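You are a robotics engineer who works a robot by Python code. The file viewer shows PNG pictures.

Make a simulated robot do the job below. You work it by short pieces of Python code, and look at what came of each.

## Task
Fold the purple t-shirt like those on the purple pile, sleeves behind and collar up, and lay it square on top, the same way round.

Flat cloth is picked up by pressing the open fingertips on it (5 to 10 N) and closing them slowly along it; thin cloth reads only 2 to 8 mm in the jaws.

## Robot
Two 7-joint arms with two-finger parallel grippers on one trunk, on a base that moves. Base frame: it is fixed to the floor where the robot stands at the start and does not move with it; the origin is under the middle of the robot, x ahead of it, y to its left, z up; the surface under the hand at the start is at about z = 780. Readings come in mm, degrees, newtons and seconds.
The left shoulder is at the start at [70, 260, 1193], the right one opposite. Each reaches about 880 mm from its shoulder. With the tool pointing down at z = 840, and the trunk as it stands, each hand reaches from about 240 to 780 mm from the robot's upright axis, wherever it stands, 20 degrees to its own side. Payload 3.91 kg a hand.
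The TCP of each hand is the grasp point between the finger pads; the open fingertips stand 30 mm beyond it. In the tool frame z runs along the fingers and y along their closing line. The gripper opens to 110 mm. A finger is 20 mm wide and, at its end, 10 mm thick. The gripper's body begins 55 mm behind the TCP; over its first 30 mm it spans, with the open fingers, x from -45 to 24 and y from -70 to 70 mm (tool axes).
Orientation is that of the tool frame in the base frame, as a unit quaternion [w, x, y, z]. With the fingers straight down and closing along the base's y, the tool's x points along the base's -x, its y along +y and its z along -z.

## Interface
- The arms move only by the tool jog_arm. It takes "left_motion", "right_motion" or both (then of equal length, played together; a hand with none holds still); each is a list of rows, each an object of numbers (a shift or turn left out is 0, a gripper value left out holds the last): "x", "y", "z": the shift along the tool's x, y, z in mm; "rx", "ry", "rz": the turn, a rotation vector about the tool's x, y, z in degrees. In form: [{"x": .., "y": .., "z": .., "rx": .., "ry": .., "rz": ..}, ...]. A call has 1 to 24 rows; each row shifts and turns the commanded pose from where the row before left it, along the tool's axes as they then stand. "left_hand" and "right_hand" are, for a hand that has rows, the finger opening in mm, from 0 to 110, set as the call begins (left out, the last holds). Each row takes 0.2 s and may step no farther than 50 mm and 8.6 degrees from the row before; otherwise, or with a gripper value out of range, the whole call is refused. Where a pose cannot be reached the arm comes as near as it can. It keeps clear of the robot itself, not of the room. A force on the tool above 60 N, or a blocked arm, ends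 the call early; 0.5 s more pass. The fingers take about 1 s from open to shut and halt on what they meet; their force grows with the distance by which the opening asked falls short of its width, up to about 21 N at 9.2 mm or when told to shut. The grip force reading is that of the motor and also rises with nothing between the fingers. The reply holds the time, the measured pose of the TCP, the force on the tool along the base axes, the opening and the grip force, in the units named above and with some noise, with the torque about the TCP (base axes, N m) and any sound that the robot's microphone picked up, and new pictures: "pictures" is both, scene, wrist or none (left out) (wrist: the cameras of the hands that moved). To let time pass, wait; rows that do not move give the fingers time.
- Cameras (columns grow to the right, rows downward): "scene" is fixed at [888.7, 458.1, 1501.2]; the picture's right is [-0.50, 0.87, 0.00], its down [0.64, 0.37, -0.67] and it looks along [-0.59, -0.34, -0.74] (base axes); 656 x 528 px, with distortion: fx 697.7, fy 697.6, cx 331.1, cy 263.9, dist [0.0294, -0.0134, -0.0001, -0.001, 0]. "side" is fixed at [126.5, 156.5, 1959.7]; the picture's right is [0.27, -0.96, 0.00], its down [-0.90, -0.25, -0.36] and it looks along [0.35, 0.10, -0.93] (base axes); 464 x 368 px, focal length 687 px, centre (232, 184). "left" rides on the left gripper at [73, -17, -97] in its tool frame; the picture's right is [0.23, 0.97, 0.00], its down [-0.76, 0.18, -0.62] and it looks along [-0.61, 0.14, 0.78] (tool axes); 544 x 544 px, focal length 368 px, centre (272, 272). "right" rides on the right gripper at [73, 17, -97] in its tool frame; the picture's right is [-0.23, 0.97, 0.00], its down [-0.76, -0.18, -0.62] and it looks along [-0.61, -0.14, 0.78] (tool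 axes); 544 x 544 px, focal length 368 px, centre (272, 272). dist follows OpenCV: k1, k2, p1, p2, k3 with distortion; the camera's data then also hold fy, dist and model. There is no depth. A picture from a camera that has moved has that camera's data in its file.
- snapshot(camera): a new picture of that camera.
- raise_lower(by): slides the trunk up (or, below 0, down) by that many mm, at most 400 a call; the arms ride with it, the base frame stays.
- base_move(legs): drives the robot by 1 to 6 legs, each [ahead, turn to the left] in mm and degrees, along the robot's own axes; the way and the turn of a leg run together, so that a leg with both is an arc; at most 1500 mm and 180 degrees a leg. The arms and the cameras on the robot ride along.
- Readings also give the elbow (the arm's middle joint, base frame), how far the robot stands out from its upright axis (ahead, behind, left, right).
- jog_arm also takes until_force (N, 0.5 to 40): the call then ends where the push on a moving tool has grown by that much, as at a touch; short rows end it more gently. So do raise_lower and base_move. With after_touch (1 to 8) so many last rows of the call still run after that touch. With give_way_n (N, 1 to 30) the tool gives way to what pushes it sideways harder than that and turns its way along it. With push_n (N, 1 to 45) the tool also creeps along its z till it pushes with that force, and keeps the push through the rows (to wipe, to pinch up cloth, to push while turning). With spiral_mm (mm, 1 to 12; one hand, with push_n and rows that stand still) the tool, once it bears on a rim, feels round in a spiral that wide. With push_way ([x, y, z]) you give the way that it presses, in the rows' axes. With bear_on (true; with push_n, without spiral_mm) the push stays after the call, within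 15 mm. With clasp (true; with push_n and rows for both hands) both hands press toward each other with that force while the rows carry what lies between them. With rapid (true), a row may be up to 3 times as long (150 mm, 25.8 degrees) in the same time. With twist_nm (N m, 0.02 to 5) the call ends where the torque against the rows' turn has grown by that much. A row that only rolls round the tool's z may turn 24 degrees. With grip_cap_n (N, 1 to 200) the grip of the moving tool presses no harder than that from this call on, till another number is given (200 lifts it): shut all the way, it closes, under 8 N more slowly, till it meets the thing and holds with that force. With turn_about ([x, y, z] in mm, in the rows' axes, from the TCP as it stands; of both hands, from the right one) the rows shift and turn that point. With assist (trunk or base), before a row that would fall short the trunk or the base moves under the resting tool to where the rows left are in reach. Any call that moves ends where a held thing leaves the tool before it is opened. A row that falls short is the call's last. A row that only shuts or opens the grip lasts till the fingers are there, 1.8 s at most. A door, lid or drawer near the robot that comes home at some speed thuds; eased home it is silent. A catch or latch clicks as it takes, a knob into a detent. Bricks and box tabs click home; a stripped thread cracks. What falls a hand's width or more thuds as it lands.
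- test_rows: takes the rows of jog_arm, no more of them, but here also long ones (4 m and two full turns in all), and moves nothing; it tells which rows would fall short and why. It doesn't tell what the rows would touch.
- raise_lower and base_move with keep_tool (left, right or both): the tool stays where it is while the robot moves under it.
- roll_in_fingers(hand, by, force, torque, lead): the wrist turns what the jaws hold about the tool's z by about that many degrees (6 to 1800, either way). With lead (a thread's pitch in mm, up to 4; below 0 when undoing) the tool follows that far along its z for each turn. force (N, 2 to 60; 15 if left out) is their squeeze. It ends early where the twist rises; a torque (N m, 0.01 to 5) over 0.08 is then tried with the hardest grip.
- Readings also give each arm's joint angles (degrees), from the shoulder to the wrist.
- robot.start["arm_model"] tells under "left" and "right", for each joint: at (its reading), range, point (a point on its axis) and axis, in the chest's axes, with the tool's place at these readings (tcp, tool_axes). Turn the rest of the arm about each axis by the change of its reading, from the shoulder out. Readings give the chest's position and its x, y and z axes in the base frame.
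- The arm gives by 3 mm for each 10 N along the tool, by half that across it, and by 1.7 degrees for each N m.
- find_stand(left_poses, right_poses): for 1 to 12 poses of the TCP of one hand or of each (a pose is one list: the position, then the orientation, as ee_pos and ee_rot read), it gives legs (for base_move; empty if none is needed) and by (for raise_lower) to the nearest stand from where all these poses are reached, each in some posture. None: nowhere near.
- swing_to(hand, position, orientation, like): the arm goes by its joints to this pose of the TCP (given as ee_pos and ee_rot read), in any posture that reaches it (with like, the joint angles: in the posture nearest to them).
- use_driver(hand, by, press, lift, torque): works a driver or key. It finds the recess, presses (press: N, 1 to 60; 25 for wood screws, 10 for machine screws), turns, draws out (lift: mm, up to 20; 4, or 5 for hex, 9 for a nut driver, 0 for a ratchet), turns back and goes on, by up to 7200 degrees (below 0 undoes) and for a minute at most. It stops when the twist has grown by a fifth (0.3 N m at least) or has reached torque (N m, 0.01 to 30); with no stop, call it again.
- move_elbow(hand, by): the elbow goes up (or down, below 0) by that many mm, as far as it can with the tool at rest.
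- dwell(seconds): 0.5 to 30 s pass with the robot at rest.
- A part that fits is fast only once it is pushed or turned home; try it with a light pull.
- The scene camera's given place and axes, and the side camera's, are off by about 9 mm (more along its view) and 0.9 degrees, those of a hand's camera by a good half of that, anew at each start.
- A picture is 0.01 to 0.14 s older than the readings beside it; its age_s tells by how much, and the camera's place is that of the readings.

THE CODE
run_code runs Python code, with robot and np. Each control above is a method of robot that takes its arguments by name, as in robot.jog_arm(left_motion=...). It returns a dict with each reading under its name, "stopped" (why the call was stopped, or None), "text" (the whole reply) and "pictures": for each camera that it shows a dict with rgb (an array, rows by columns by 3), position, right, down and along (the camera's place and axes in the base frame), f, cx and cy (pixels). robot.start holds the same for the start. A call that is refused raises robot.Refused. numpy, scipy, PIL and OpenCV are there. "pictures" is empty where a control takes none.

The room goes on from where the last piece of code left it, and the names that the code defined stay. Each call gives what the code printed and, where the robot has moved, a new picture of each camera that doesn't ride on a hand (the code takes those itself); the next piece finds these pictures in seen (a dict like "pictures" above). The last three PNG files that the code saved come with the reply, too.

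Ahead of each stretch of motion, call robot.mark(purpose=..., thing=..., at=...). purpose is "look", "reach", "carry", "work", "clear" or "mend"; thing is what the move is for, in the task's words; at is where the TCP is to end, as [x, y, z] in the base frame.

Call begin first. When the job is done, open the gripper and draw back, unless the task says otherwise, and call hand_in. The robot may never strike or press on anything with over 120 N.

Request:
begin()

```text
The code runs in /workdir/runs/start0.
time: 0.0
left_ee_pos: [500.8, 412.9, 1121.6]
left_ee_rot: [0.0, -0.001, 1.0, 0.0]
left_wrist_force: [0.0, 0.0, 0.0]
left_torque: [0.0, 0.0, 0.0]
left_gripper_width: 109.8
left_finger_force: 0.2
left_joint angles: [-37.7, 138.1, 39.7, 99.2, -74.2, 34.1, 135.4]
left_elbow: [269.0, 498.0, 1411.0]
right_ee_pos: [454.6, -46.0, 1042.9]
right_ee_rot: [-0.001, 0.0, 1.0, 0.0]
right_wrist_force: [0.0, 0.0, 0.0]
right_torque: [0.0, 0.0, 0.0]
right_gripper_width: 109.8
right_finger_force: 0.0
right_joint angles: [135.9, -1.8, -132.5, 110.6, -35.1, 30.1, -160.5]
right_elbow: [348.0, -226.0, 1449.0]
trunk travel left (down, up): [-703.0, 237.0]
robot x, y, heading: [0.7, -2.9, 0.0]
stands out: [560.0, 280.0, 580.0, 330.0]
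chest position: [0.2, 0.2, 1192.4]
chest axes: [[1.0, 0.0, -0.0002], [0.0, 1.0, -0.0002], [0.0002, 0.0002, 1.0]]
at 0 s; pictures: scene, side
```

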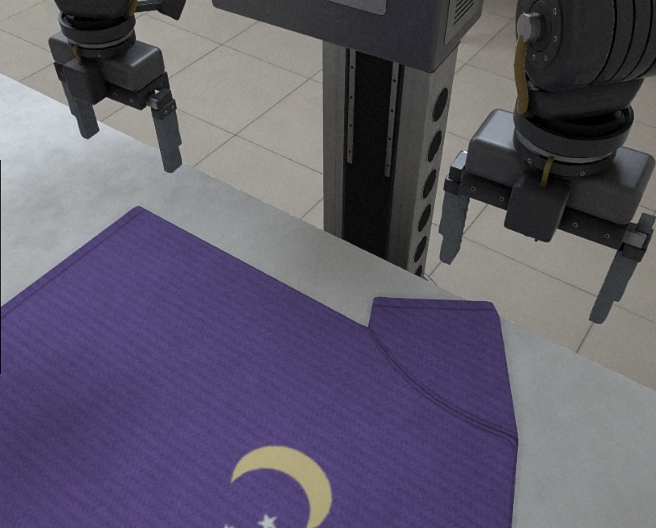

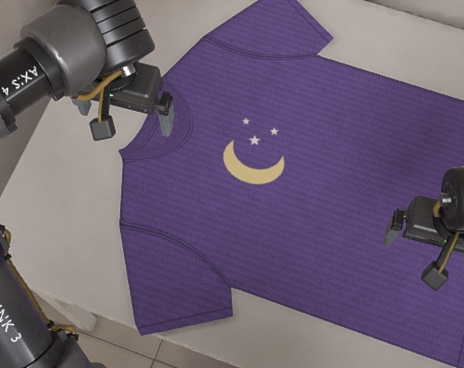

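```python
from PIL import Image
import cv2, json
print(robot.start.keys())
def save(p,name,scale=1):
    im=Image.fromarray(np.asarray(p['rgb']).astype(np.uint8))
    if scale!=1: im=im.resize((int(im.width*scale),int(im.height*scale)),Image.LANCZOS)
    im.save(name)
P={}
for c in ['left','right','scene','side']:
    r=robot.snapshot(camera=c)
    P[c]=r['pictures'][c]
    print(c,{k:v for k,v in P[c].items() if k!='rgb'})
save(P['left'],'l.png',1.5);save(P['right'],'r.png',1.5)
print(robot.start['arm_model'])
print(r['text'])
```

```text
dict_keys(['stopped', 'text', 'time', 'left_ee_pos', 'left_ee_rot', 'left_wrist_force', 'left_torque', 'left_gripper_width', 'left_finger_force', 'left_joint angles', 'left_elbow', 'right_ee_pos', 'right_ee_rot', 'right_wrist_force', 'right_torque', 'right_gripper_width', 'right_finger_force', 'right_joint angles', 'right_elbow', 'trunk travel left (down, up)', 'robot x, y, heading', 'stands out', 'chest position', 'chest axes', 'pictures', 'arm_model'])
left {'position': array([ 428. ,  395.6, 1218.5]), 'right': array([-2.307e-01,  9.731e-01,  7.000e-04]), 'down': array([0.7611, 0.18  , 0.6232]), 'along': array([ 0.6063,  0.1444, -0.7821]), 'f': 368.0, 'cx': 272.0, 'cy': 272.0, 'age_s': 0.046}
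right {'position': array([ 381.8,  -28.3, 1140.3]), 'right': array([2.250e-01, 9.743e-01, 3.000e-04]), 'down': array([ 0.7624, -0.1763,  0.6227]), 'along': array([ 0.6068, -0.1399, -0.7824]), 'f': 368.0, 'cx': 272.0, 'cy': 272.0, 'age_s': 0.051}
scene {'position': array([ 888.7,  458.1, 1501.2]), 'right': array([-0.4974,  0.8675,  0.    ]), 'down': array([ 0.6404,  0.3672, -0.6746]), 'along': array([-0.5852, -0.3356, -0.7382]), 'f': 697.7, 'cx': 331.1, 'cy': 263.9, 'fy': 697.6, 'dist': array([ 0.0294, -0.0134, -0.0001, -0.001 ,  0.    ]), 'model': 'radial', 'age_s': 0.07}
side {'position': array([ 126.5,  156.5, 1959.7]), 'right': array([ 0.267 , -0.9637,  0.    ]), 'down': array([-0.8982, -0.2489, -0.3623]), 'along': array([ 0.3491,  0.0967, -0.9321]), 'f': 686.7, 'cx': 232.0, 'cy': 184.0, 'age_s': 0.091}
{'left': {'at': [-37.73, 138.12, 39.71, 99.24, -74.18, 34.06, 135.42], 'range': [[-66.0, 170.0], [-23.0, 147.0], [-147.0, 147.0], [2.0, 144.0], [-84.0, 84.0], [-115.0, 115.0], [-172.0, 172.0]], 'point': [[69.8, 187.6, 0.1], [69.8, 260.0, 0.1], [121.5, 335.7, 67.0], [269.1, 497.8, 218.9], [469.6, 382.0, 183.8], [500.4, 412.5, 119.5], [500.4, 412.5, 64.5]], 'axis': [[0.0, -1.0, -0.0002], [0.791, 0.0001, -0.6118], [-0.4556, -0.6674, -0.5891], [0.1912, 0.5729, -0.797], [-0.5893, -0.5823, -0.56], [-0.7031, 0.7111, 0.0004], [0.0003, -0.0003, 1.0]], 'slides': [False, False, False, False, False, False, False], 'tcp': [500.4, 412.6, -70.5], 'tool_axes': [[-1.0, -0.0017, 0.0003], [-0.0017, 1.0, 0.0003], [-0.0003, 0.0003, -1.0]]}, 'right': {'at': [135.89, -1.77, -132.46, 110.64, -35.14, 30.06, -160.54], 'range': [[-66.0, 170.0], [-23.0, 147.0], [-147.0, 147.0], [2.0, 144.0], [-84.0, 84.0], [-115.0, 115.0], [-172.0, 172.0]], 'point': [[69.8, -188.0, 0.1], [69.8, -260.3, 0.0], [148.8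, -256.9, 81.5], [347.5, -225.9, 256.6], [417.8, -59.3, 107.8], [454.4, -46.3, 40.7], [454.4, -46.3, -14.3]], 'axis': [[0.0, -1.0, -0.0002], [0.7181, 0.0001, -0.6959], [0.6956, 0.0307, 0.7178], [-0.5442, 0.6747, 0.4985], [0.8162, 0.2886, 0.5005], [-0.3335, 0.9428, 0.0003], [-0.0006, 0.0001, -1.0]], 'slides': [False, False, False, False, False, False, False], 'tcp': [454.3, -46.3, -149.3], 'tool_axes': [[-1.0, -0.0004, 0.0006], [-0.0004, 1.0, 0.0001], [-0.0006, 0.0001, -1.0]]}}
taken
at 0 s; pictures: l.png, r.png
```

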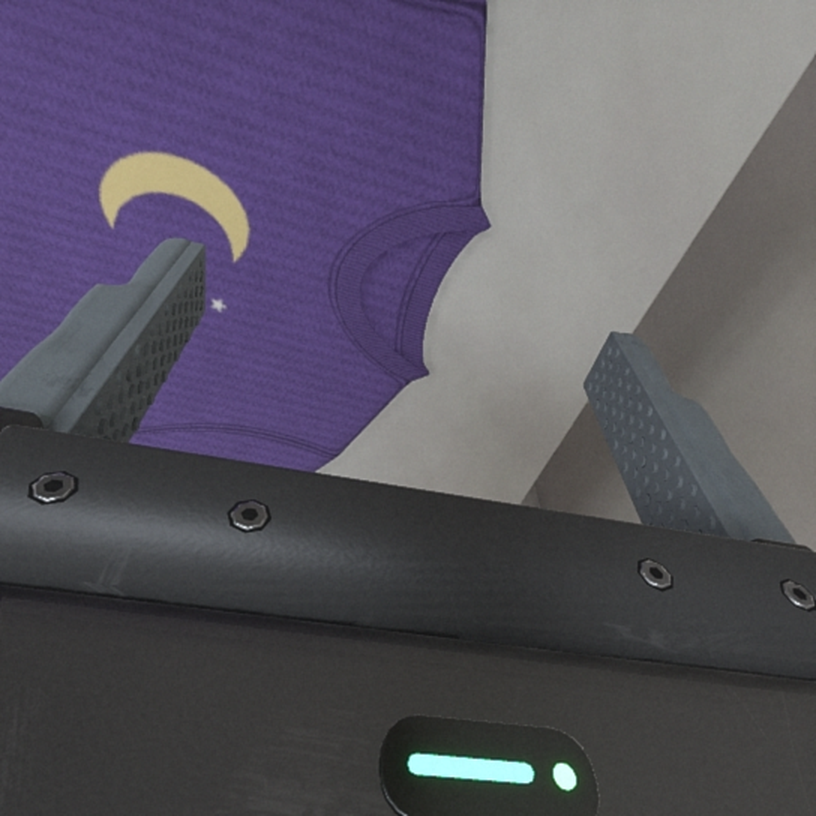

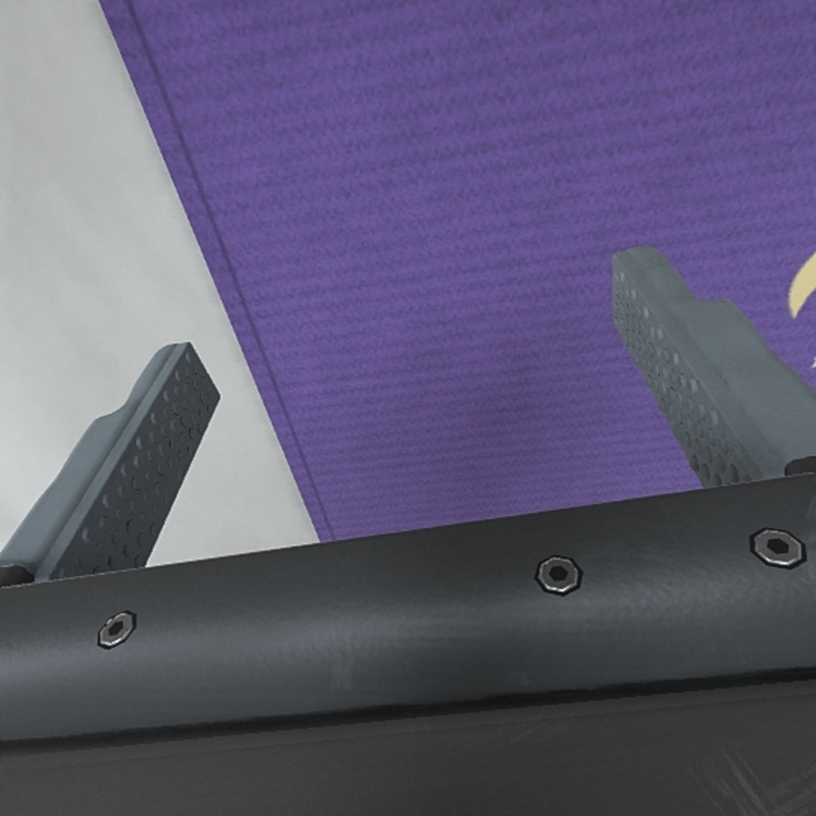

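```python
def proj(p,X):
    X=np.asarray(X,float); d=X-np.array(p['position'])
    z=d@np.array(p['along']); x=d@np.array(p['right'])/z; y=d@np.array(p['down'])/z
    if 'dist' in p:
        k1,k2,p1,p2,k3=p['dist']; r2=x*x+y*y; r2c=np.minimum(r2,1.5)
        g=1+k1*r2c+k2*r2c**2+k3*r2c**3
        x,y=x*g+2*p1*x*y+p2*(r2+2*x*x), y*g+p1*(r2+2*y*y)+2*p2*x*y
    u=p['f']*x+p['cx']; v=p.get('fy',p['f'])*y+p['cy']
    u=np.where(z>1,u,-1e4); v=np.where(z>1,v,-1e4)
    return np.stack([u,v],-1)
def ray(p,u,v):
    x=(u-p['cx'])/p['f']; y=(v-p['cy'])/p.get('fy',p['f'])
    if 'dist' in p:
        x,y=cv2.undistortPoints(np.array([[[x,y]]],float),np.eye(3),np.array(p['dist'],float))[0,0]
    d=np.array(p['along'])+x*np.array(p['right'])+y*np.array(p['down'])
    return d/np.linalg.norm(d)
def bp(p,u,v,z=780):
    d=ray(p,u,v); o=np.array(p['position']); return o+d*(z-o[2])/d[2]
def ortho(p,z=780,xr=(100,1200),yr=(-700,800),s=0.6,grid=100):
    # up = +x, left = +y
    H=int((xr[1]-xr[0])*s); W=int((yr[1]-yr[0])*s)
    xs=xr[1]-(np.arange(H)+.5)/s; ys=yr[1]-(np.arange(W)+.5)/s
    X=np.stack([np.repeat(xs[:,None],W,1),np.repeat(ys[None],H,0),np.full((H,W),z)],-1)
    uv=proj(p,X).astype(np.float32)
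    im=cv2.remap(np.asarray(p['rgb']).astype(np.uint8),uv[...,0],uv[...,1],cv2.INTER_CUBIC)
    if grid:
        ov=im.copy()
        for x in range(int(np.ceil(xr[0]/grid))*grid,xr[1],grid):
            r=int((xr[1]-x)*s); cv2.line(ov,(0,r),(W,r),(0,255,0),1); cv2.putText(im,str(x),(2,r-2),0,0.4,(255,255,0),1)
        for y in range(int(np.ceil(yr[0]/grid))*grid,yr[1],grid):
            c=int((yr[1]-y)*s); cv2.line(ov,(c,0),(c,H),(0,255,0),1); cv2.putText(im,str(y),(c+2,12),0,0.4,(255,255,0),1)
        im=cv2.addWeighted(im,0.75,ov,0.25,0)
    return im
def sv(a,n): Image.fromarray(a).save(n)
o={c:ortho(P[c]) for c in P}
sv(np.vstack([o['scene'],o['side']]),'o1.png'); sv(np.vstack([o['left'],o['right']]),'o2.png')
```

```text
at 0 s; pictures: o1.png, o2.png
```

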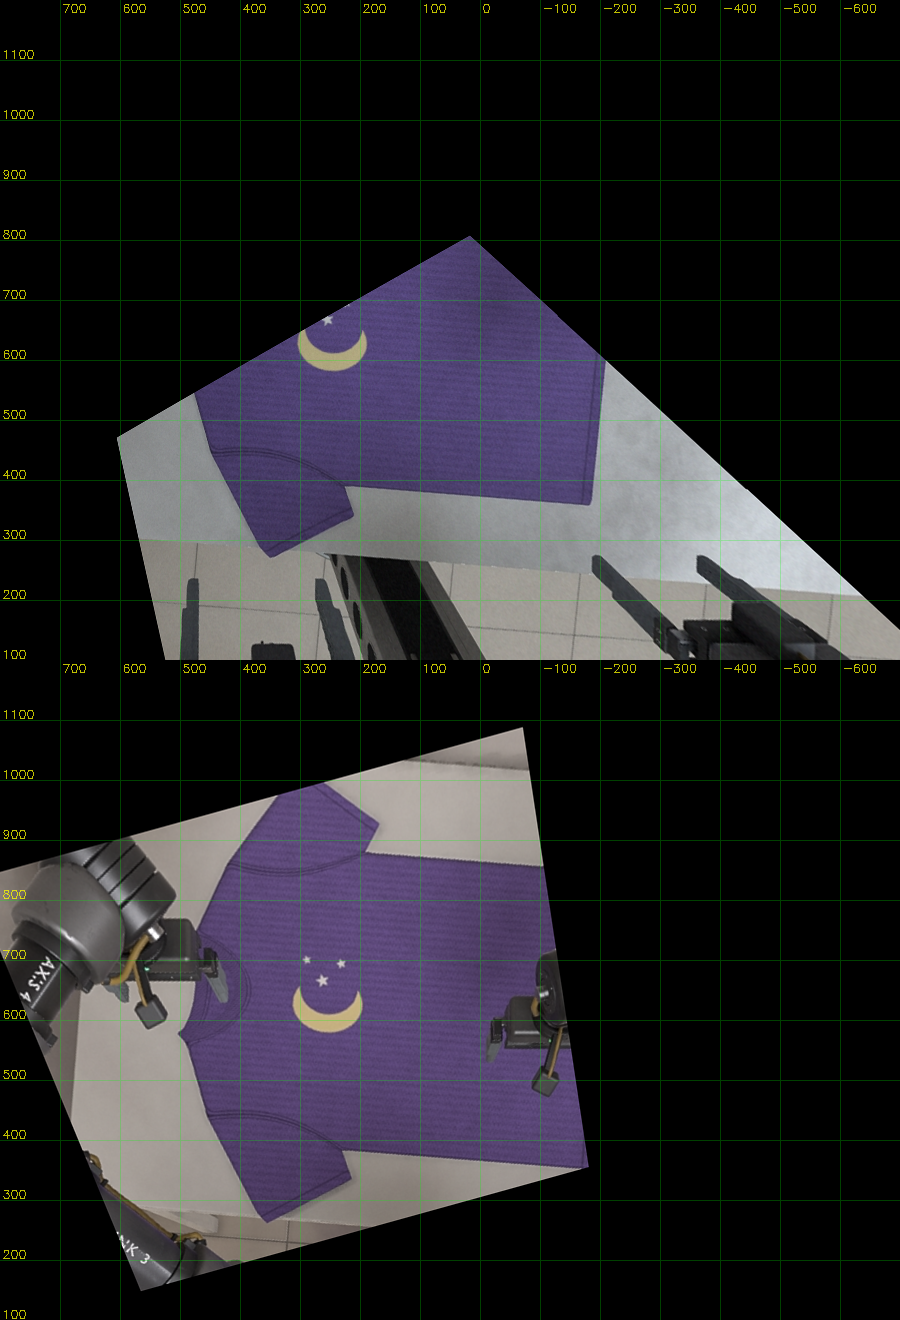

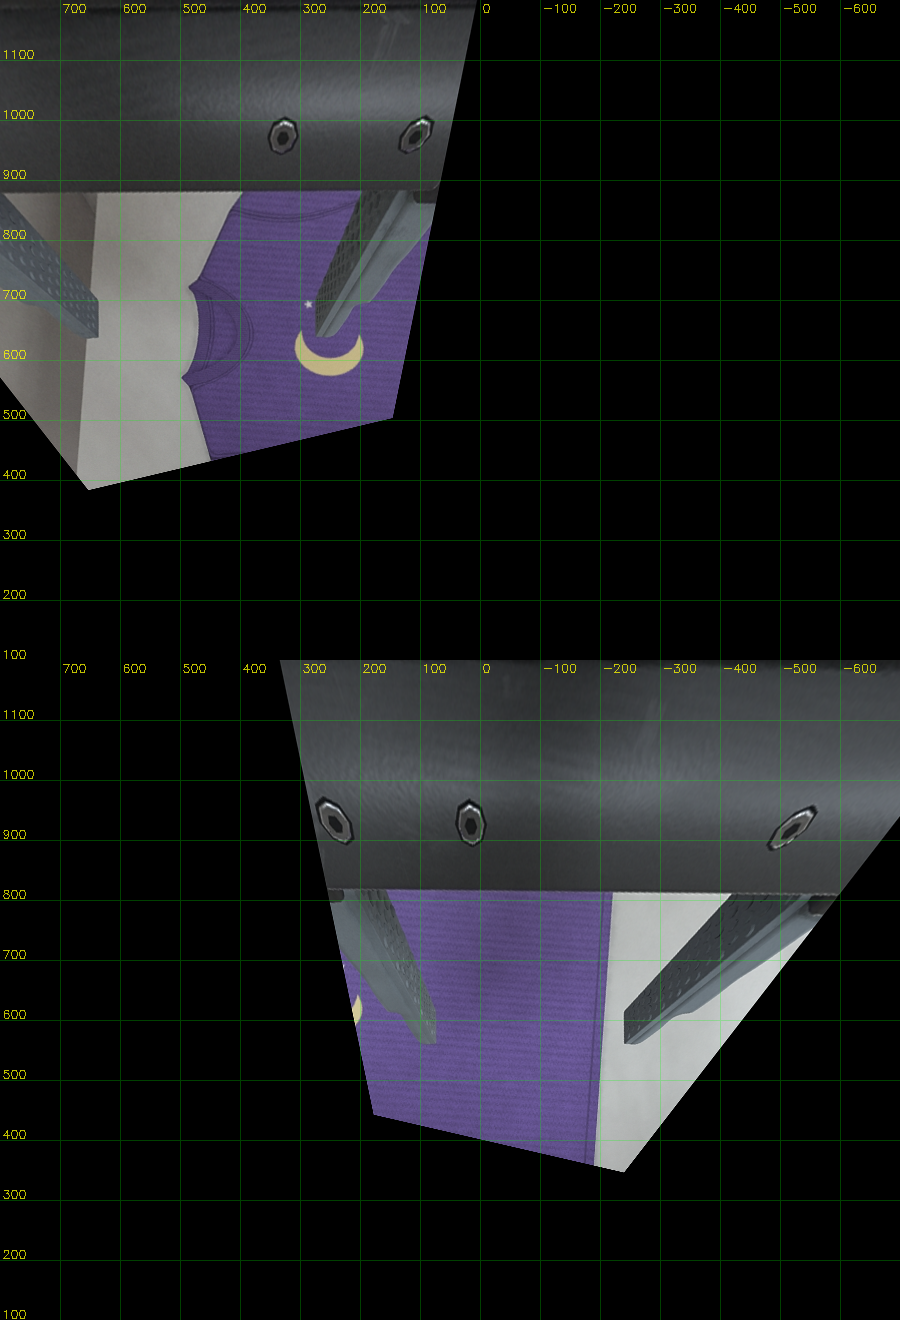

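```python
from scipy.spatial.transform import Rotation as Rot, Slerp
def q2R(q): return Rot.from_quat([q[1],q[2],q[3],q[0]])
def R2q(R):
    x,y,z,w=R.as_quat(); return [float(w),float(x),float(y),float(z)]
RD=Rot.from_matrix(np.diag([-1.,1,-1]))
def Rz(a): return Rot.from_euler('z',a,degrees=True)
def Ry(a): return Rot.from_euler('y',a,degrees=True)
def Rx(a): return Rot.from_euler('x',a,degrees=True)
S=dict(robot.start)
def upd(r):
    global S
    S.update({k:v for k,v in r.items() if k not in('pictures',)}); return r
def pose(h): return np.array(S[h+'_ee_pos'],float), q2R(S[h+'_ee_rot'])
def to_rows(p0,R0,poses):
    rows=[]
    for p,R in poses:
        d=R0.inv().apply(np.array(p)-p0); rv=(R0.inv()*R).as_rotvec(degrees=True)
        rows.append(dict(x=float(d[0]),y=float(d[1]),z=float(d[2]),rx=float(rv[0]),ry=float(rv[1]),rz=float(rv[2])))
        p0=np.array(p,float);R0=R
    return rows
def line(p0,R0,p1,R1,n=None,step=42,astep=7.5):
    p0=np.array(p0,float);p1=np.array(p1,float)
    a=np.degrees((R0.inv()*R1).magnitude())
    if n is None: n=max(1,int(np.ceil(max(np.linalg.norm(p1-p0)/step,a/astep))))
    sl=Slerp([0,1],Rot.concatenate([R0,R1]))
    return [(p0+(p1-p0)*t,sl(t)) for t in np.arange(1,n+1)/n]
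def show(r):
    print('t',r.get('time'),'stopped',r.get('stopped'))
    for h in('left','right'):
        if h+'_ee_pos' in r:
            R=q2R(r[h+'_ee_rot']); e=(R*RD.inv()).as_euler('ZYX',degrees=True).round(1)
            print(h,r[h+'_ee_pos'],'ypr',e,'F',r[h+'_wrist_force'],'w',r[h+'_gripper_width'],'g',r[h+'_finger_force'],'q',r[h+'_joint angles'],'el',r[h+'_elbow'])
    print('base',r.get('robot x, y, heading'),'chest',r.get('chest position'))
def campose(h,p,R):
    c={'left':([73,-17,-97],[.23,.97,0],[-.76,.18,-.62],[-.61,.14,.78]),'right':([73,17,-97],[-.23,.97,0],[-.76,-.18,-.62],[-.61,-.14,.78])}[h]
    return dict(position=p+R.apply(c[0]),right=R.apply(c[1]),down=R.apply(c[2]),along=R.apply(c[3]),f=368.,cx=272.,cy=272.)
p0,R0=pose('right')
for p1,R1 in [([470,-250,1170],Rx(-30)*Ry(12)*RD),([470,-250,1170],Rz(-30)*Rx(-20)*RD),([450,-260,1180],Rz(-60)*Ry(-8)*RD)]:
    c=campose('right',np.array(p1),R1)
    print([bp(c,u,v)[:2].round() .tolist() for u,v in[(0,0),(544,0),(544,320),(272,340),(0,380)]])
    print(robot.test_rows(right_motion=to_rows(p0,R0,line(p0,R0,p1,R1)))['text'])
```

```text
[[149.0, -1055.0], [404.0, -185.0], [750.0, -159.0], [883.0, -611.0], [1880.0, -3383.0]]
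right hand would fall short: row 4, 5, 6 (row 4: joint 3, 7 at its end (1 is at the shoulder); short by 41.0 mm and 5.0 degrees; another posture of the arm reaches the last pose; with assist the robot looks for a place from which the rows are in reach)
[[90.0, -635.0], [536.0, -136.0], [938.0, -281.0], [813.0, -770.0], [516.0, -2538.0]]
every row is in reach
[[187.0, -336.0], [751.0, -170.0], [1243.0, -656.0], [657.0, -887.0], [16.0, -1242.0]]
every row is in reach
at 0 s; pictures: scene, side
```

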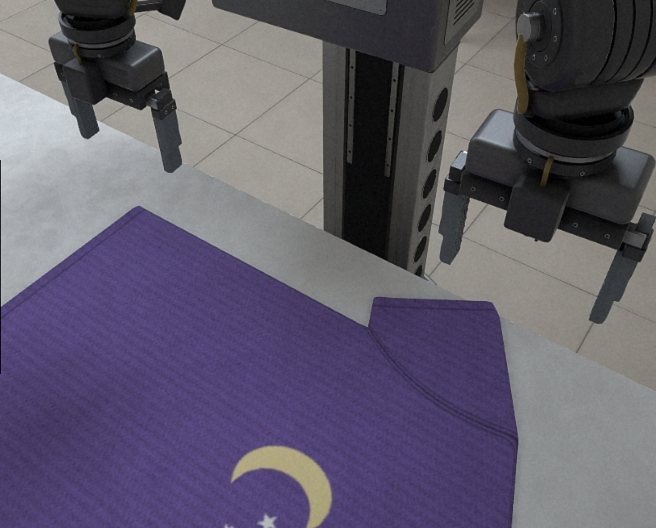

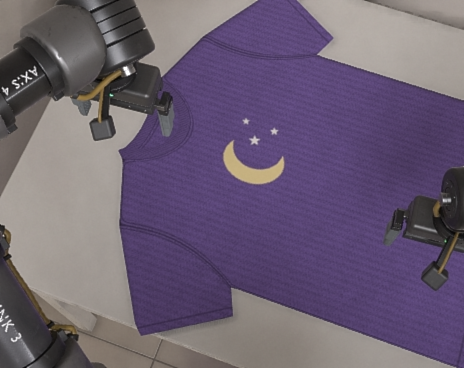

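```python
p0,R0=pose('right')
p1,R1=[450,-260,1180],Rz(-55)*Ry(-6)*Rx(-6)*RD
rows=to_rows(p0,R0,line(p0,R0,p1,R1))
t=robot.test_rows(right_motion=rows)['text'];print(t)
if 'every row' in t:
    robot.mark(purpose='look',thing='purple pile',at=p1)
    r=upd(robot.jog_arm(right_motion=rows,pictures='wrist'));show(r)
    L1=robot.snapshot(camera='right')['pictures']['right']
    save(L1,'r.png',1.7); sv(ortho(L1,xr=(0,1200),yr=(-1400,0),s=0.7),'o1.png')
```

```text
every row is in reach
t 2.1 stopped None
left [500.8, 412.6, 1121.6] ypr [0.1 0.  0. ] F [-0.2, 0.1, 0.0] w 109.8 g 0.2 q [-37.8, 138.1, 39.7, 99.2, -74.2, 34.1, 135.4] el [269.0, 498.0, 1411.0]
right [449.6, -260.8, 1179.5] ypr [-55.   -5.7  -6. ] F [-0.4, 0.2, 0.3] w 109.8 g 0.0 q [148.7, 23.9, -130.5, 112.4, -70.9, 43.8, -141.4] el [272.0, -392.0, 1486.0]
base [0.7, -2.9, 0.0] chest [0.1, -0.3, 1192.5]
at 2 s; pictures: scene, side, r.png, o1.png
```

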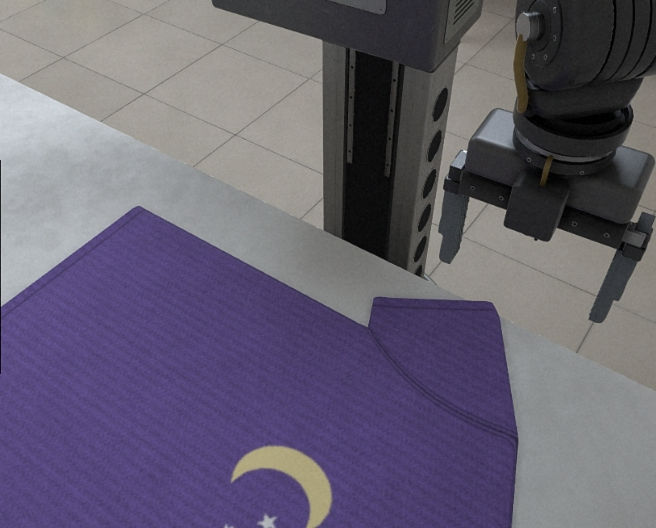

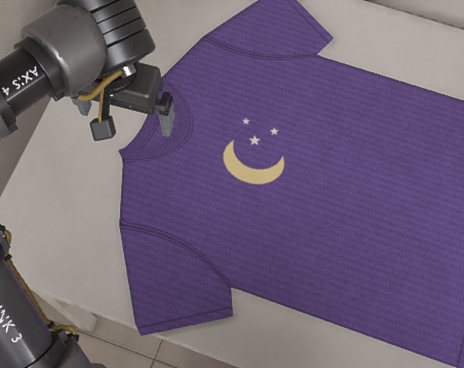

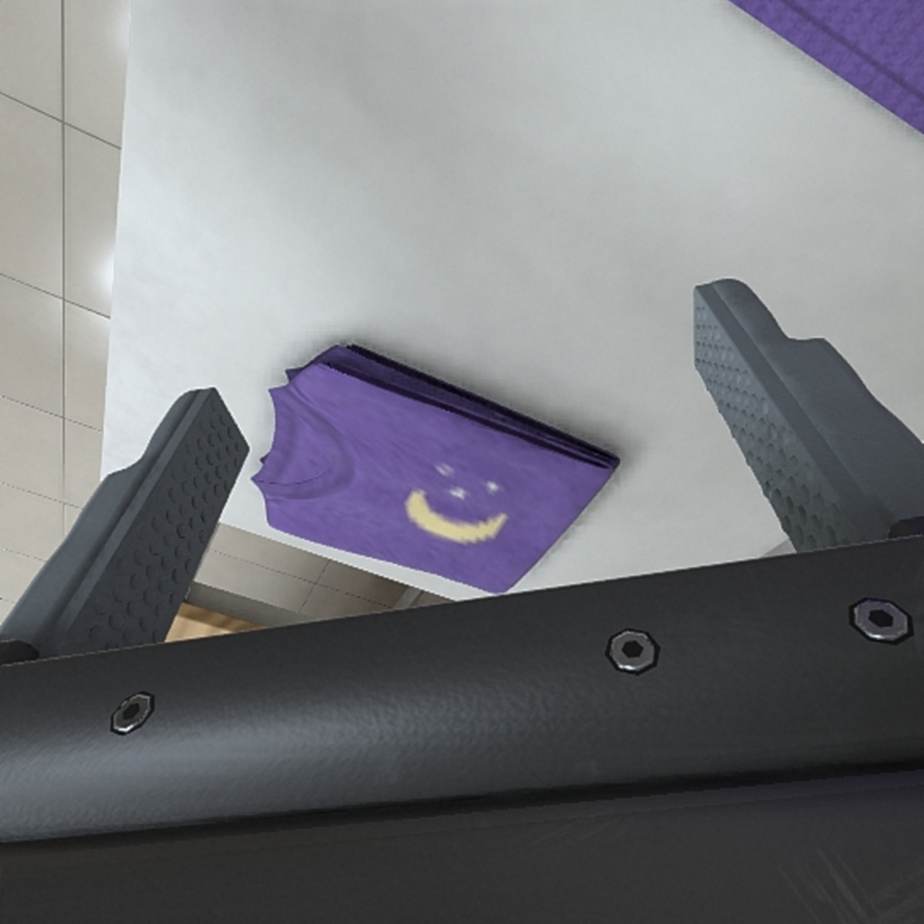

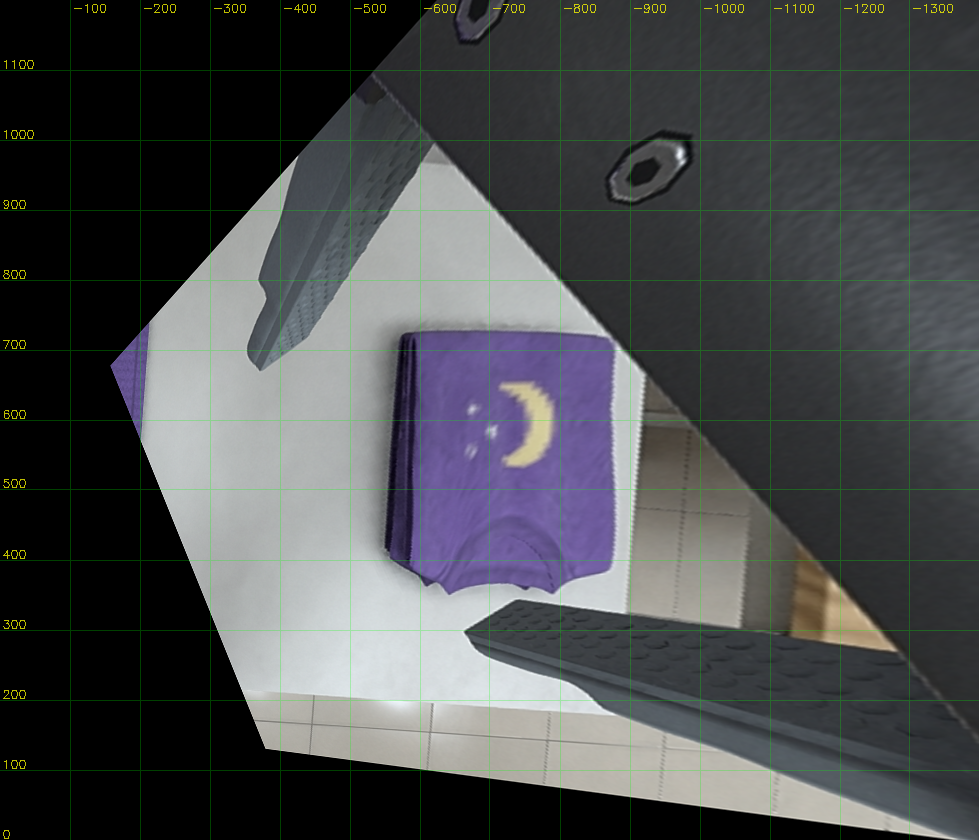

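```python
im=Image.fromarray(L1['rgb']).crop((130,185,385,365)).resize((255*5,180*5),Image.BICUBIC)
a=np.asarray(im).astype(float)/255; sv((a**0.7*255).astype(np.uint8),'c1.png')
sv(ortho(L1,z=810,xr=(300,800),yr=(-950,-450),s=2,grid=50),'o1.png')
P['side2']=robot.snapshot(camera='side')['pictures']['side']
sv(ortho(P['side2'],z=782,xr=(200,1100),yr=(-300,700),s=1.1,grid=100),'o2.png')
```

```text
at 2 s; pictures: c1.png, o1.png, o2.png
```

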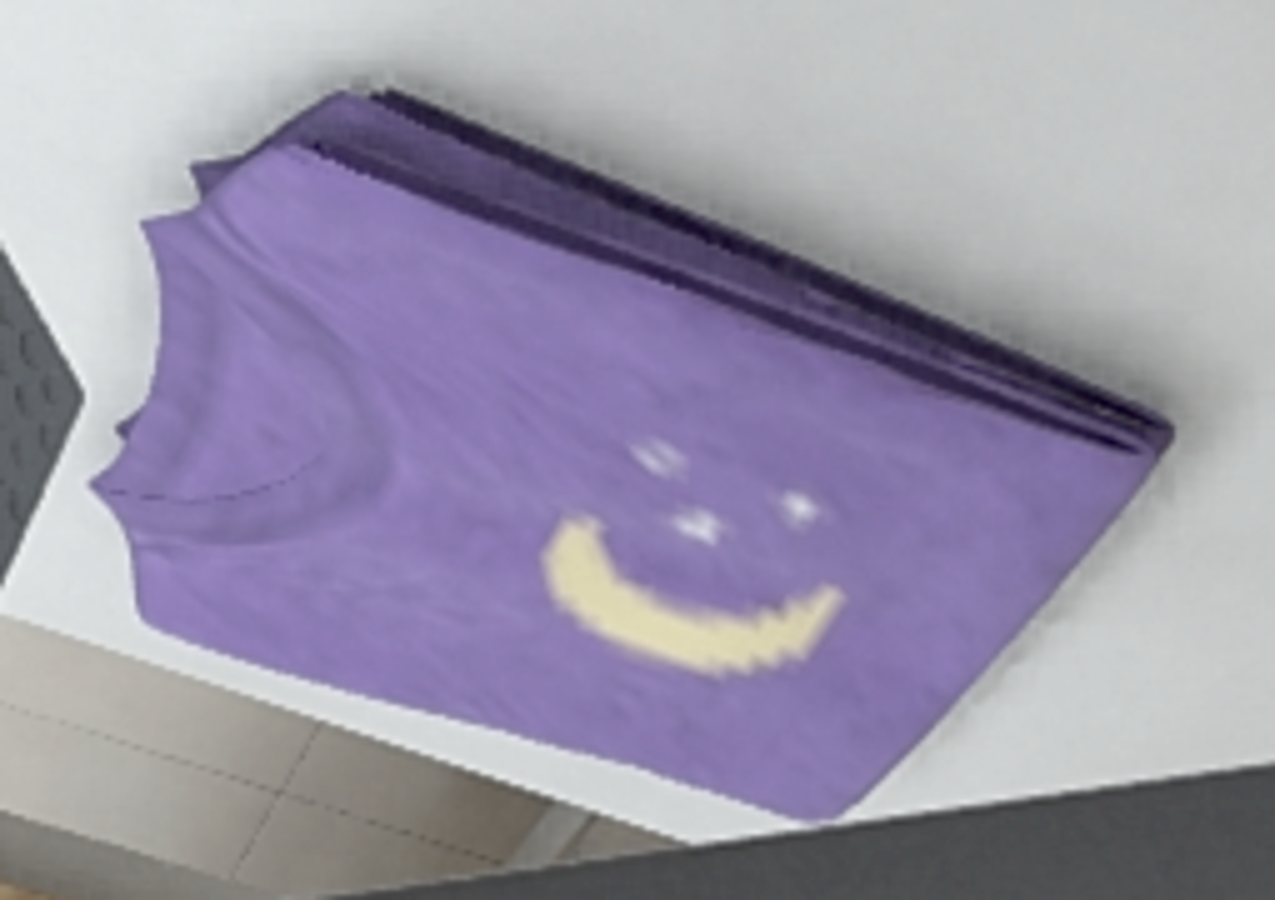

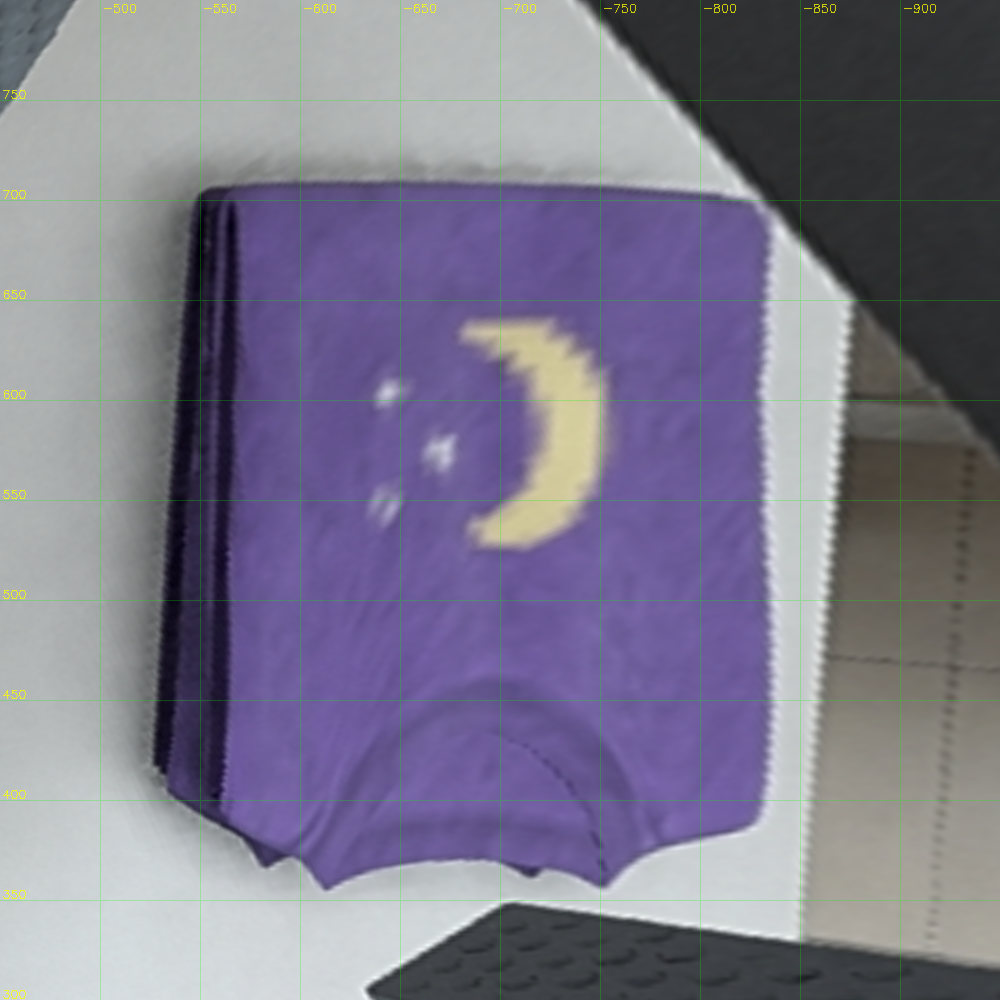

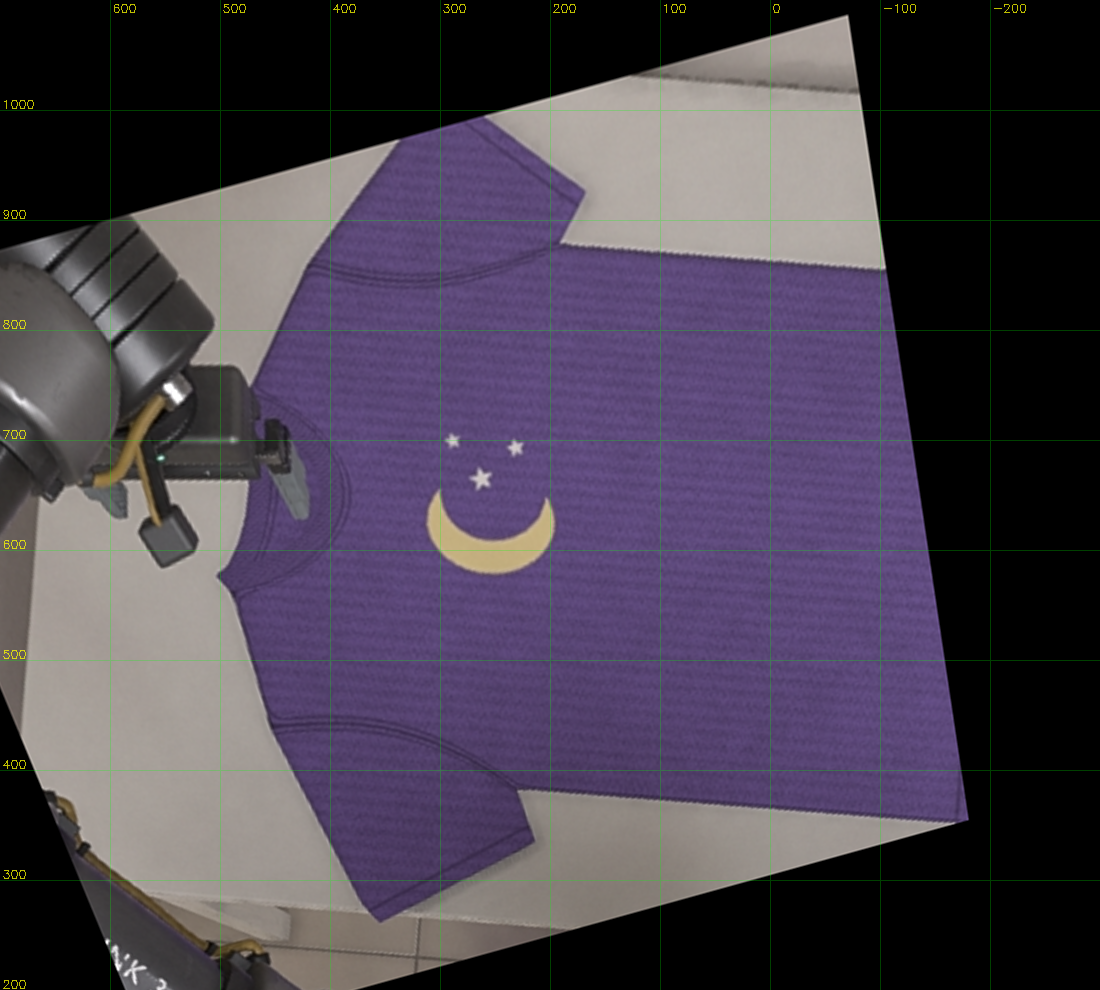

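```python
def multi(c,n=6):
    ps=[robot.snapshot(camera=c)['pictures'][c] for i in range(n)]
    p=dict(ps[-1]); p['rgb']=np.mean([q['rgb'].astype(float) for q in ps],0).round().astype(np.uint8); return p
def crop(p,box,k,name,g=0.7):
    im=Image.fromarray(p['rgb']).crop(box); im=im.resize((im.width*k,im.height*k),Image.BICUBIC)
    a=np.asarray(im).astype(float)/255; sv((a**g*255).astype(np.uint8),name)
L0=multi('left'); SC0=multi('scene'); SD0=multi('side'); L1=multi('right')
crop(L0,(200,110,350,280),6,'c1.png')
crop(SC0,(340,270,540,460),5,'c2.png')
crop(SC0,(60,180,220,290),6,'c3.png')
```

```text
at 2 s; pictures: c1.png, c2.png, c3.png
```

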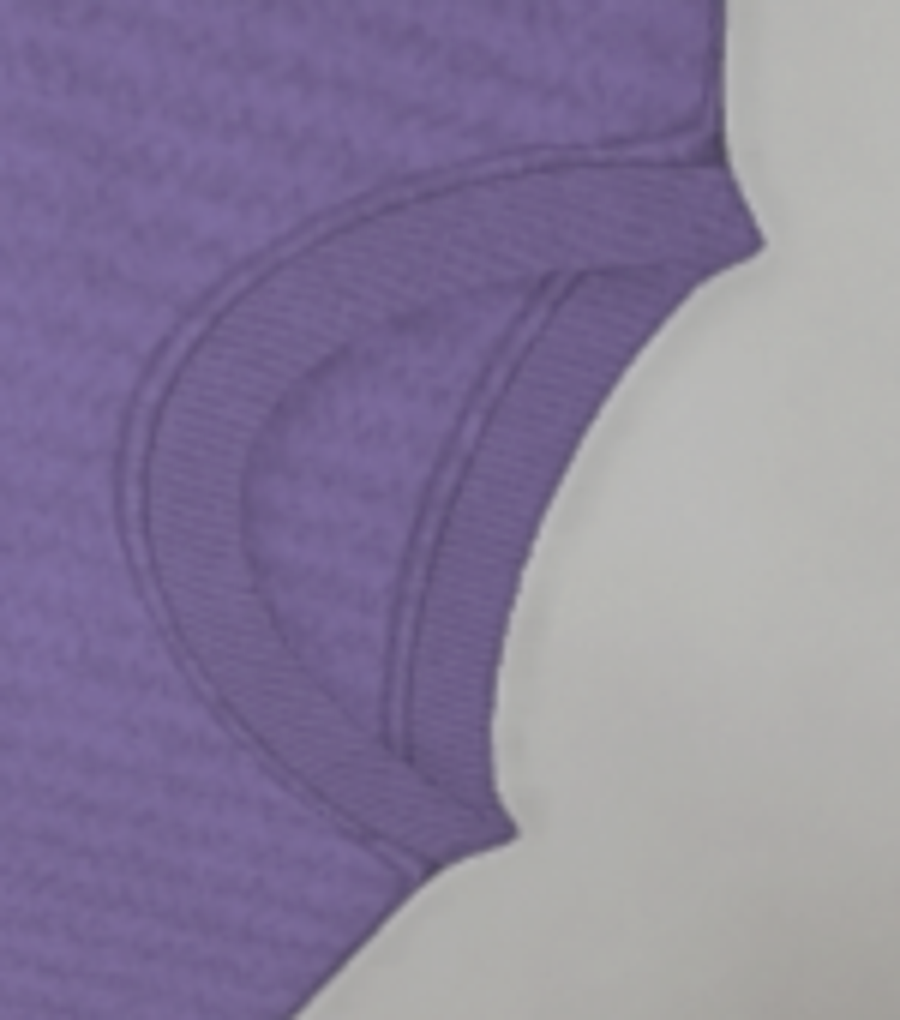

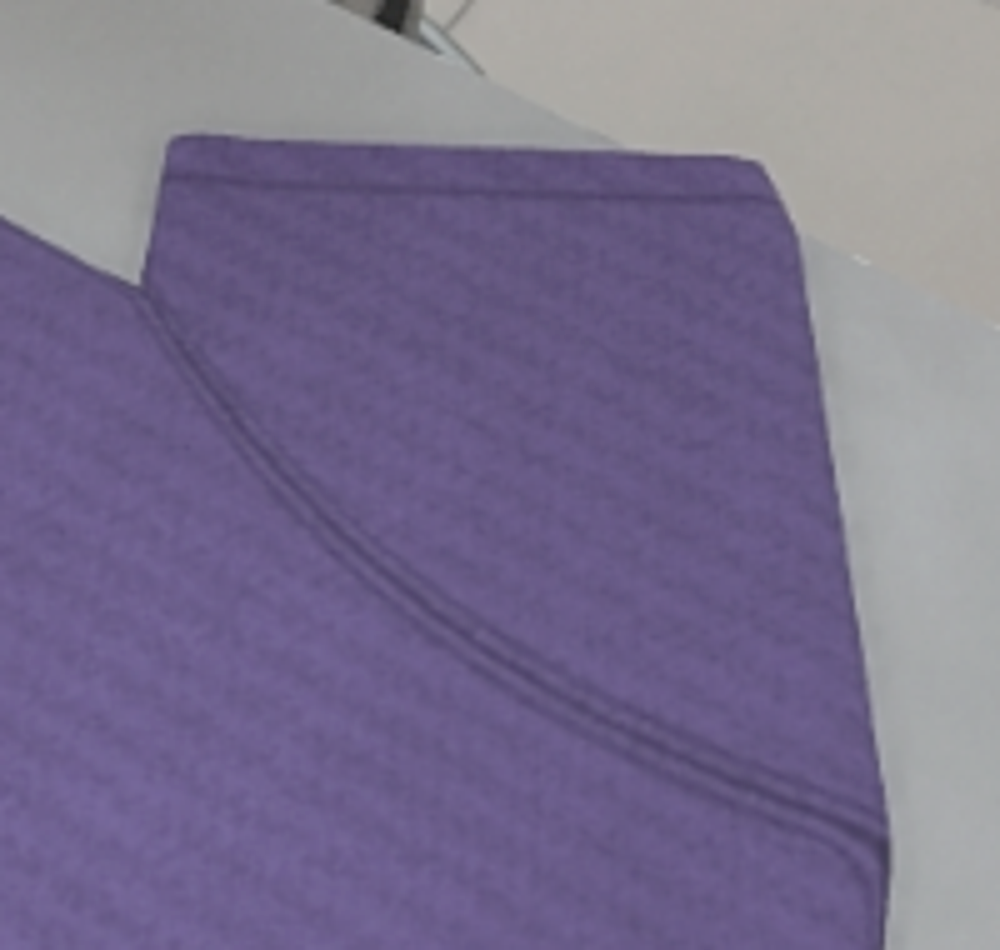

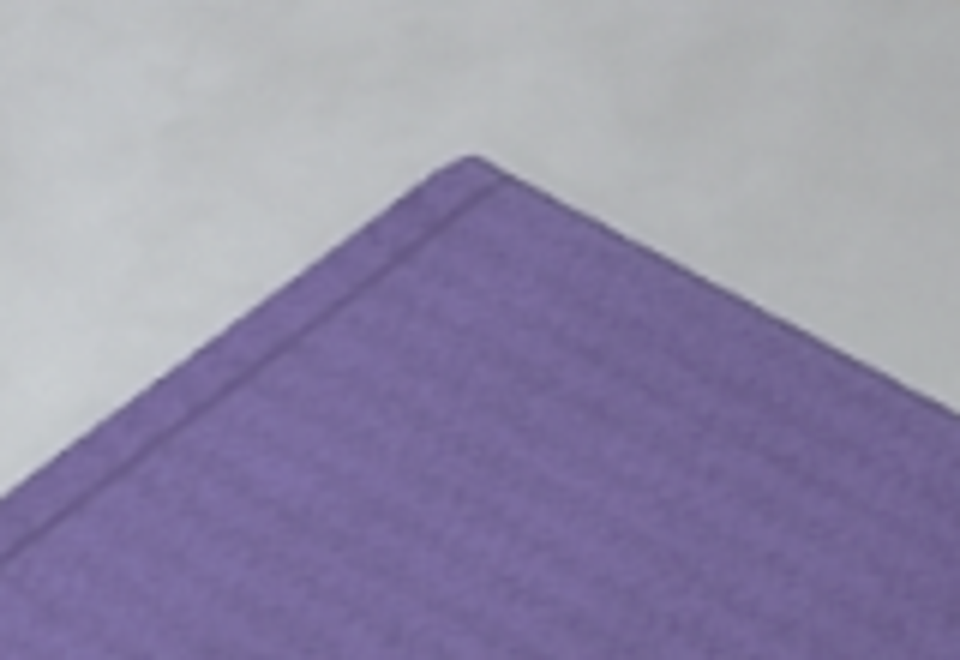

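```python
A=-4.0
U=Rz(A).apply([0,1,0]); V=Rz(A).apply([1,0,0]); Z=np.array([0,0,1.])
O=np.array([606,-203,0.])
def sp(u,v,z): return O+u*U+v*V+z*Z
def ori(h,tilt=0,A=A):
    # closing line along V; tilt>0: hand leans to the far side (fingers point to the robot)
    return Rz(A)*Ry(tilt)*Rz(-90 if h=='left' else 90)*RD
def tcp(tip,R): return np.array(tip)-R.apply([0,0,30.])
UU={'left':642,'right':22}
def test(seq):
    kw={}
    for h in seq:
        p0,R0=pose(h); kw[h+'_motion']=to_rows(p0,R0,seq[h])
    return robot.test_rows(**kw)['text']
for shift,t1,t2 in[(-150,-25,25),(-170,-20,20),(-130,-30,15)]:
    seq={}
    for h in UU:
        u=UU[h]; L=[]
        def add(v,z,t): R=ori(h,t); L.append((tcp(sp(u,v,z),R),R))
        add(-138,830,0);add(-138,783,0);add(-138+170,1070,0);add(-138+shift+20,795,t1);add(-138+shift,880,t1/2)
        add(138+shift,840,0);add(138+shift,783,0);add(138+shift-230,1030,0);add(138+shift-10,797,t2);add(138+shift+20,860,t2)
        seq[h]=L
    print(shift,t1,t2,test(seq))
print(sp(642,-138,0),sp(22,-138,0))
```

```text
-150 -25 25 left hand would fall short: row 2, 3, 4, 6, 7, 8, 9, 10 (row 2: joint 1, 2 at its end (1 is at the shoulder); short by 15.0 mm and 0.0 degrees; no clear posture reaches the last pose from here; it does with the base 100.0 mm ahead and 0.0 to the left; it does with the tool turned by [18.0, -23.0, -9.0] degrees about the base axes; with assist the robot looks for a place from which the rows are in reach)
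right hand would fall short: row 1, 2, 3, 4, 5, 6, 7, 8, 9, 10 (row 1: joint 3, 7 at its end (1 is at the shoulder); short by 216.0 mm and 92.0 degrees; another posture of the arm reaches the last pose; with assist the robot looks for a place from which the rows are in reach)
-170 -20 20 left hand would fall short: row 2, 3, 4, 6, 7, 8, 9, 10 (row 2: joint 1, 2 at its end (1 is at the shoulder); short by 15.0 mm and 0.0 degrees; another posture of the arm reaches the last pose; with assist the robot looks for a place from which the rows are in reach)
right hand would fall short: row 1, 2, 3, 4, 5, 6, 7, 8, 9, 10 (row 1: joint 3, 7 at its end (1 is at the shoulder); short by 216.0 mm and 92.0 degrees; another posture of the arm reaches the last pose; with assist the robot looks for a place from which the rows are in reach)
-130 -30 15 left hand would fall short: row 2, 3, 4, 6, 7, 8, 9, 10 (row 2: joint 1, 2 at its end (1 is at the shoulder); short by 15.0 mm and 0.0 degrees; the last pose is in reach with the trunk moved by -50.0 mm; with assist the robot looks for a place from which the rows are in reach)
right hand would fall short: row 1, 2, 3, 4, 5, 6, 7, 8, 9, 10 (row 1: joint 3, 7 at its end (1 is at the shoulder); short by 216.0 mm and 92.0 degrees; another posture of the arm reaches the last pose; with assist the robot looks for a place from which the rows are in reach)
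[513.11981721 447.06251364   0.        ] [ 469.87080349 -171.42719752    0.        ]
at 2 s; pictures: scene, side
```

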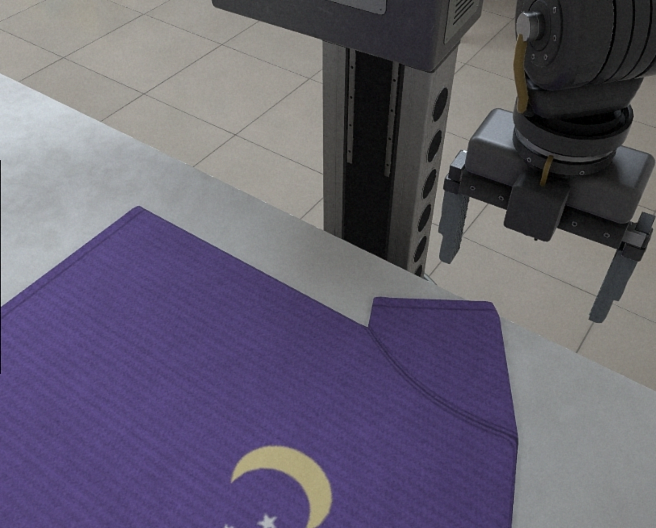

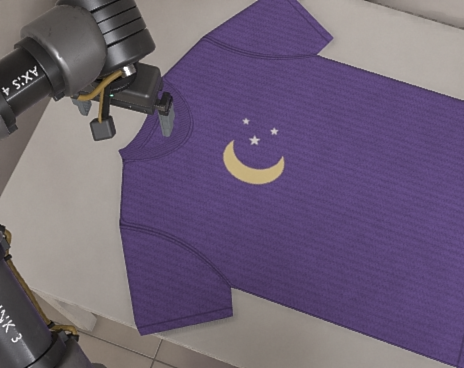

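```python
from scipy.optimize import least_squares
AM=robot.start['arm_model']
def rotm(a,th):
    K=np.array([[0,-a[2],a[1]],[a[2],0,-a[0]],[-a[1],a[0],0]]); return np.eye(3)+np.sin(th)*K+(1-np.cos(th))*K@K
MM={h:dict(at=np.array(AM[h]['at']),rng=np.array(AM[h]['range']),pt=np.array(AM[h]['point']),ax=np.array([np.array(a)/np.linalg.norm(a) for a in AM[h]['axis']]),tcp=np.array(AM[h]['tcp']),R=Rot.from_matrix(np.array(AM[h]['tool_axes']).T).as_matrix()) for h in AM}
def fk(h,q,chest=(0,0,1192.4),hd=0):
    m=MM[h]; R=rotm([0,0,1],np.radians(hd)); t=np.array(chest,float); pts=[];axs=[]
    for i in range(7):
        pts.append(R@m['pt'][i]+t); axs.append(R@m['ax'][i])
        Ri=rotm(m['ax'][i],np.radians(q[i]-m['at'][i])); t=t+R@(m['pt'][i]-Ri@m['pt'][i]); R=R@Ri
    return R@m['tcp']+t,R@m['R'],np.array(pts),np.array(axs)
print(fk('right',S['right_joint angles'])[0],S['right_ee_pos'])
def ik(h,p,R,q0,chest=(0,0,1192.4),hd=0,cen=0.0,it=60):
    m=MM[h]; q=np.array(q0,float); Rm=R.as_matrix(); lo,hi=m['rng'].T; mid=(lo+hi)/2; half=(hi-lo)/2
    for k in range(it):
        pp,RR,pts,axs=fk(h,q,chest,hd)
        e=np.r_[(p-pp)/200,Rot.from_matrix(Rm@RR.T).as_rotvec()]
        J=np.vstack([np.cross(axs,pp-pts).T/200,axs.T])
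        Jp=J.T@np.linalg.inv(J@J.T+1e-3*np.eye(6))
        dq=Jp@e
        if cen and k<it-8:
            x=(q-mid)/half; g=-x**5*cen*100/half
            dq+= (np.eye(7)-np.linalg.pinv(J)@J)@g
        n=np.abs(dq).max()
        if n>0.3: dq*=0.3/n
        q=np.clip(q+np.degrees(dq),lo,hi)
        if not cen and np.linalg.norm(e)<1e-4: break
    pp,RR,pts,axs=fk(h,q,chest,hd)
    return q,np.linalg.norm(p-pp)+200*np.linalg.norm(Rot.from_matrix(Rm@RR.T).as_rotvec()),pts
def margin(h,q): r=MM[h]['rng']; return np.minimum(q-r[:,0],r[:,1]-q).min()
rng=np.random.default_rng(0)
def sols(h,p,R,n=40,**kw):
    out=[]
    for i in range(n):
        r=MM[h]['rng']; q,e,pts=ik(h,p,R,rng.uniform(r[:,0],r[:,1]),cen=0.5,it=90,**kw)
        if e<2 and not any(np.abs(q-o[0]).max()<15 for o in out): out.append((q,pts[3]))
    return out
for h in UU:
  for yaw in(0,180):
    R=Rz(yaw)*ori(h); p=tcp(sp(UU[h],-138,783),R)
    print(h,yaw)
    for q,el in sols(h,p,R,25): print('  ',q.round(),el.round(),margin(h,q).round())
```

```text
[ 449.40710495 -260.56699813 1179.56498448] [449.6, -260.8, 1179.5]
left 0
   [ 94.  -4. 124.  89.  57.   5.  91.] [ 449.  257. 1204.] 19.0
   [  89.   53. -114.   88.  -65.    0.   31.] [ 322.  543. 1177.] 19.0
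left 180
   [ 94.  -5. 123.  89.  58.   4. -89.] [ 449.  256. 1202.] 18.0
   [  92.   52. -119.   88.  -63.    2. -147.] [ 325.  541. 1185.] 21.0
right 0
   [  92.   22. -118.  106.  -63.   -6.   87.] [ 432. -375. 1189.] 21.0
right 180
   [  92.   22. -119.  106.  -62.   -6.  -93.] [ 432. -374. 1190.] 22.0
at 2 s; pictures: none, as the robot has not moved
```

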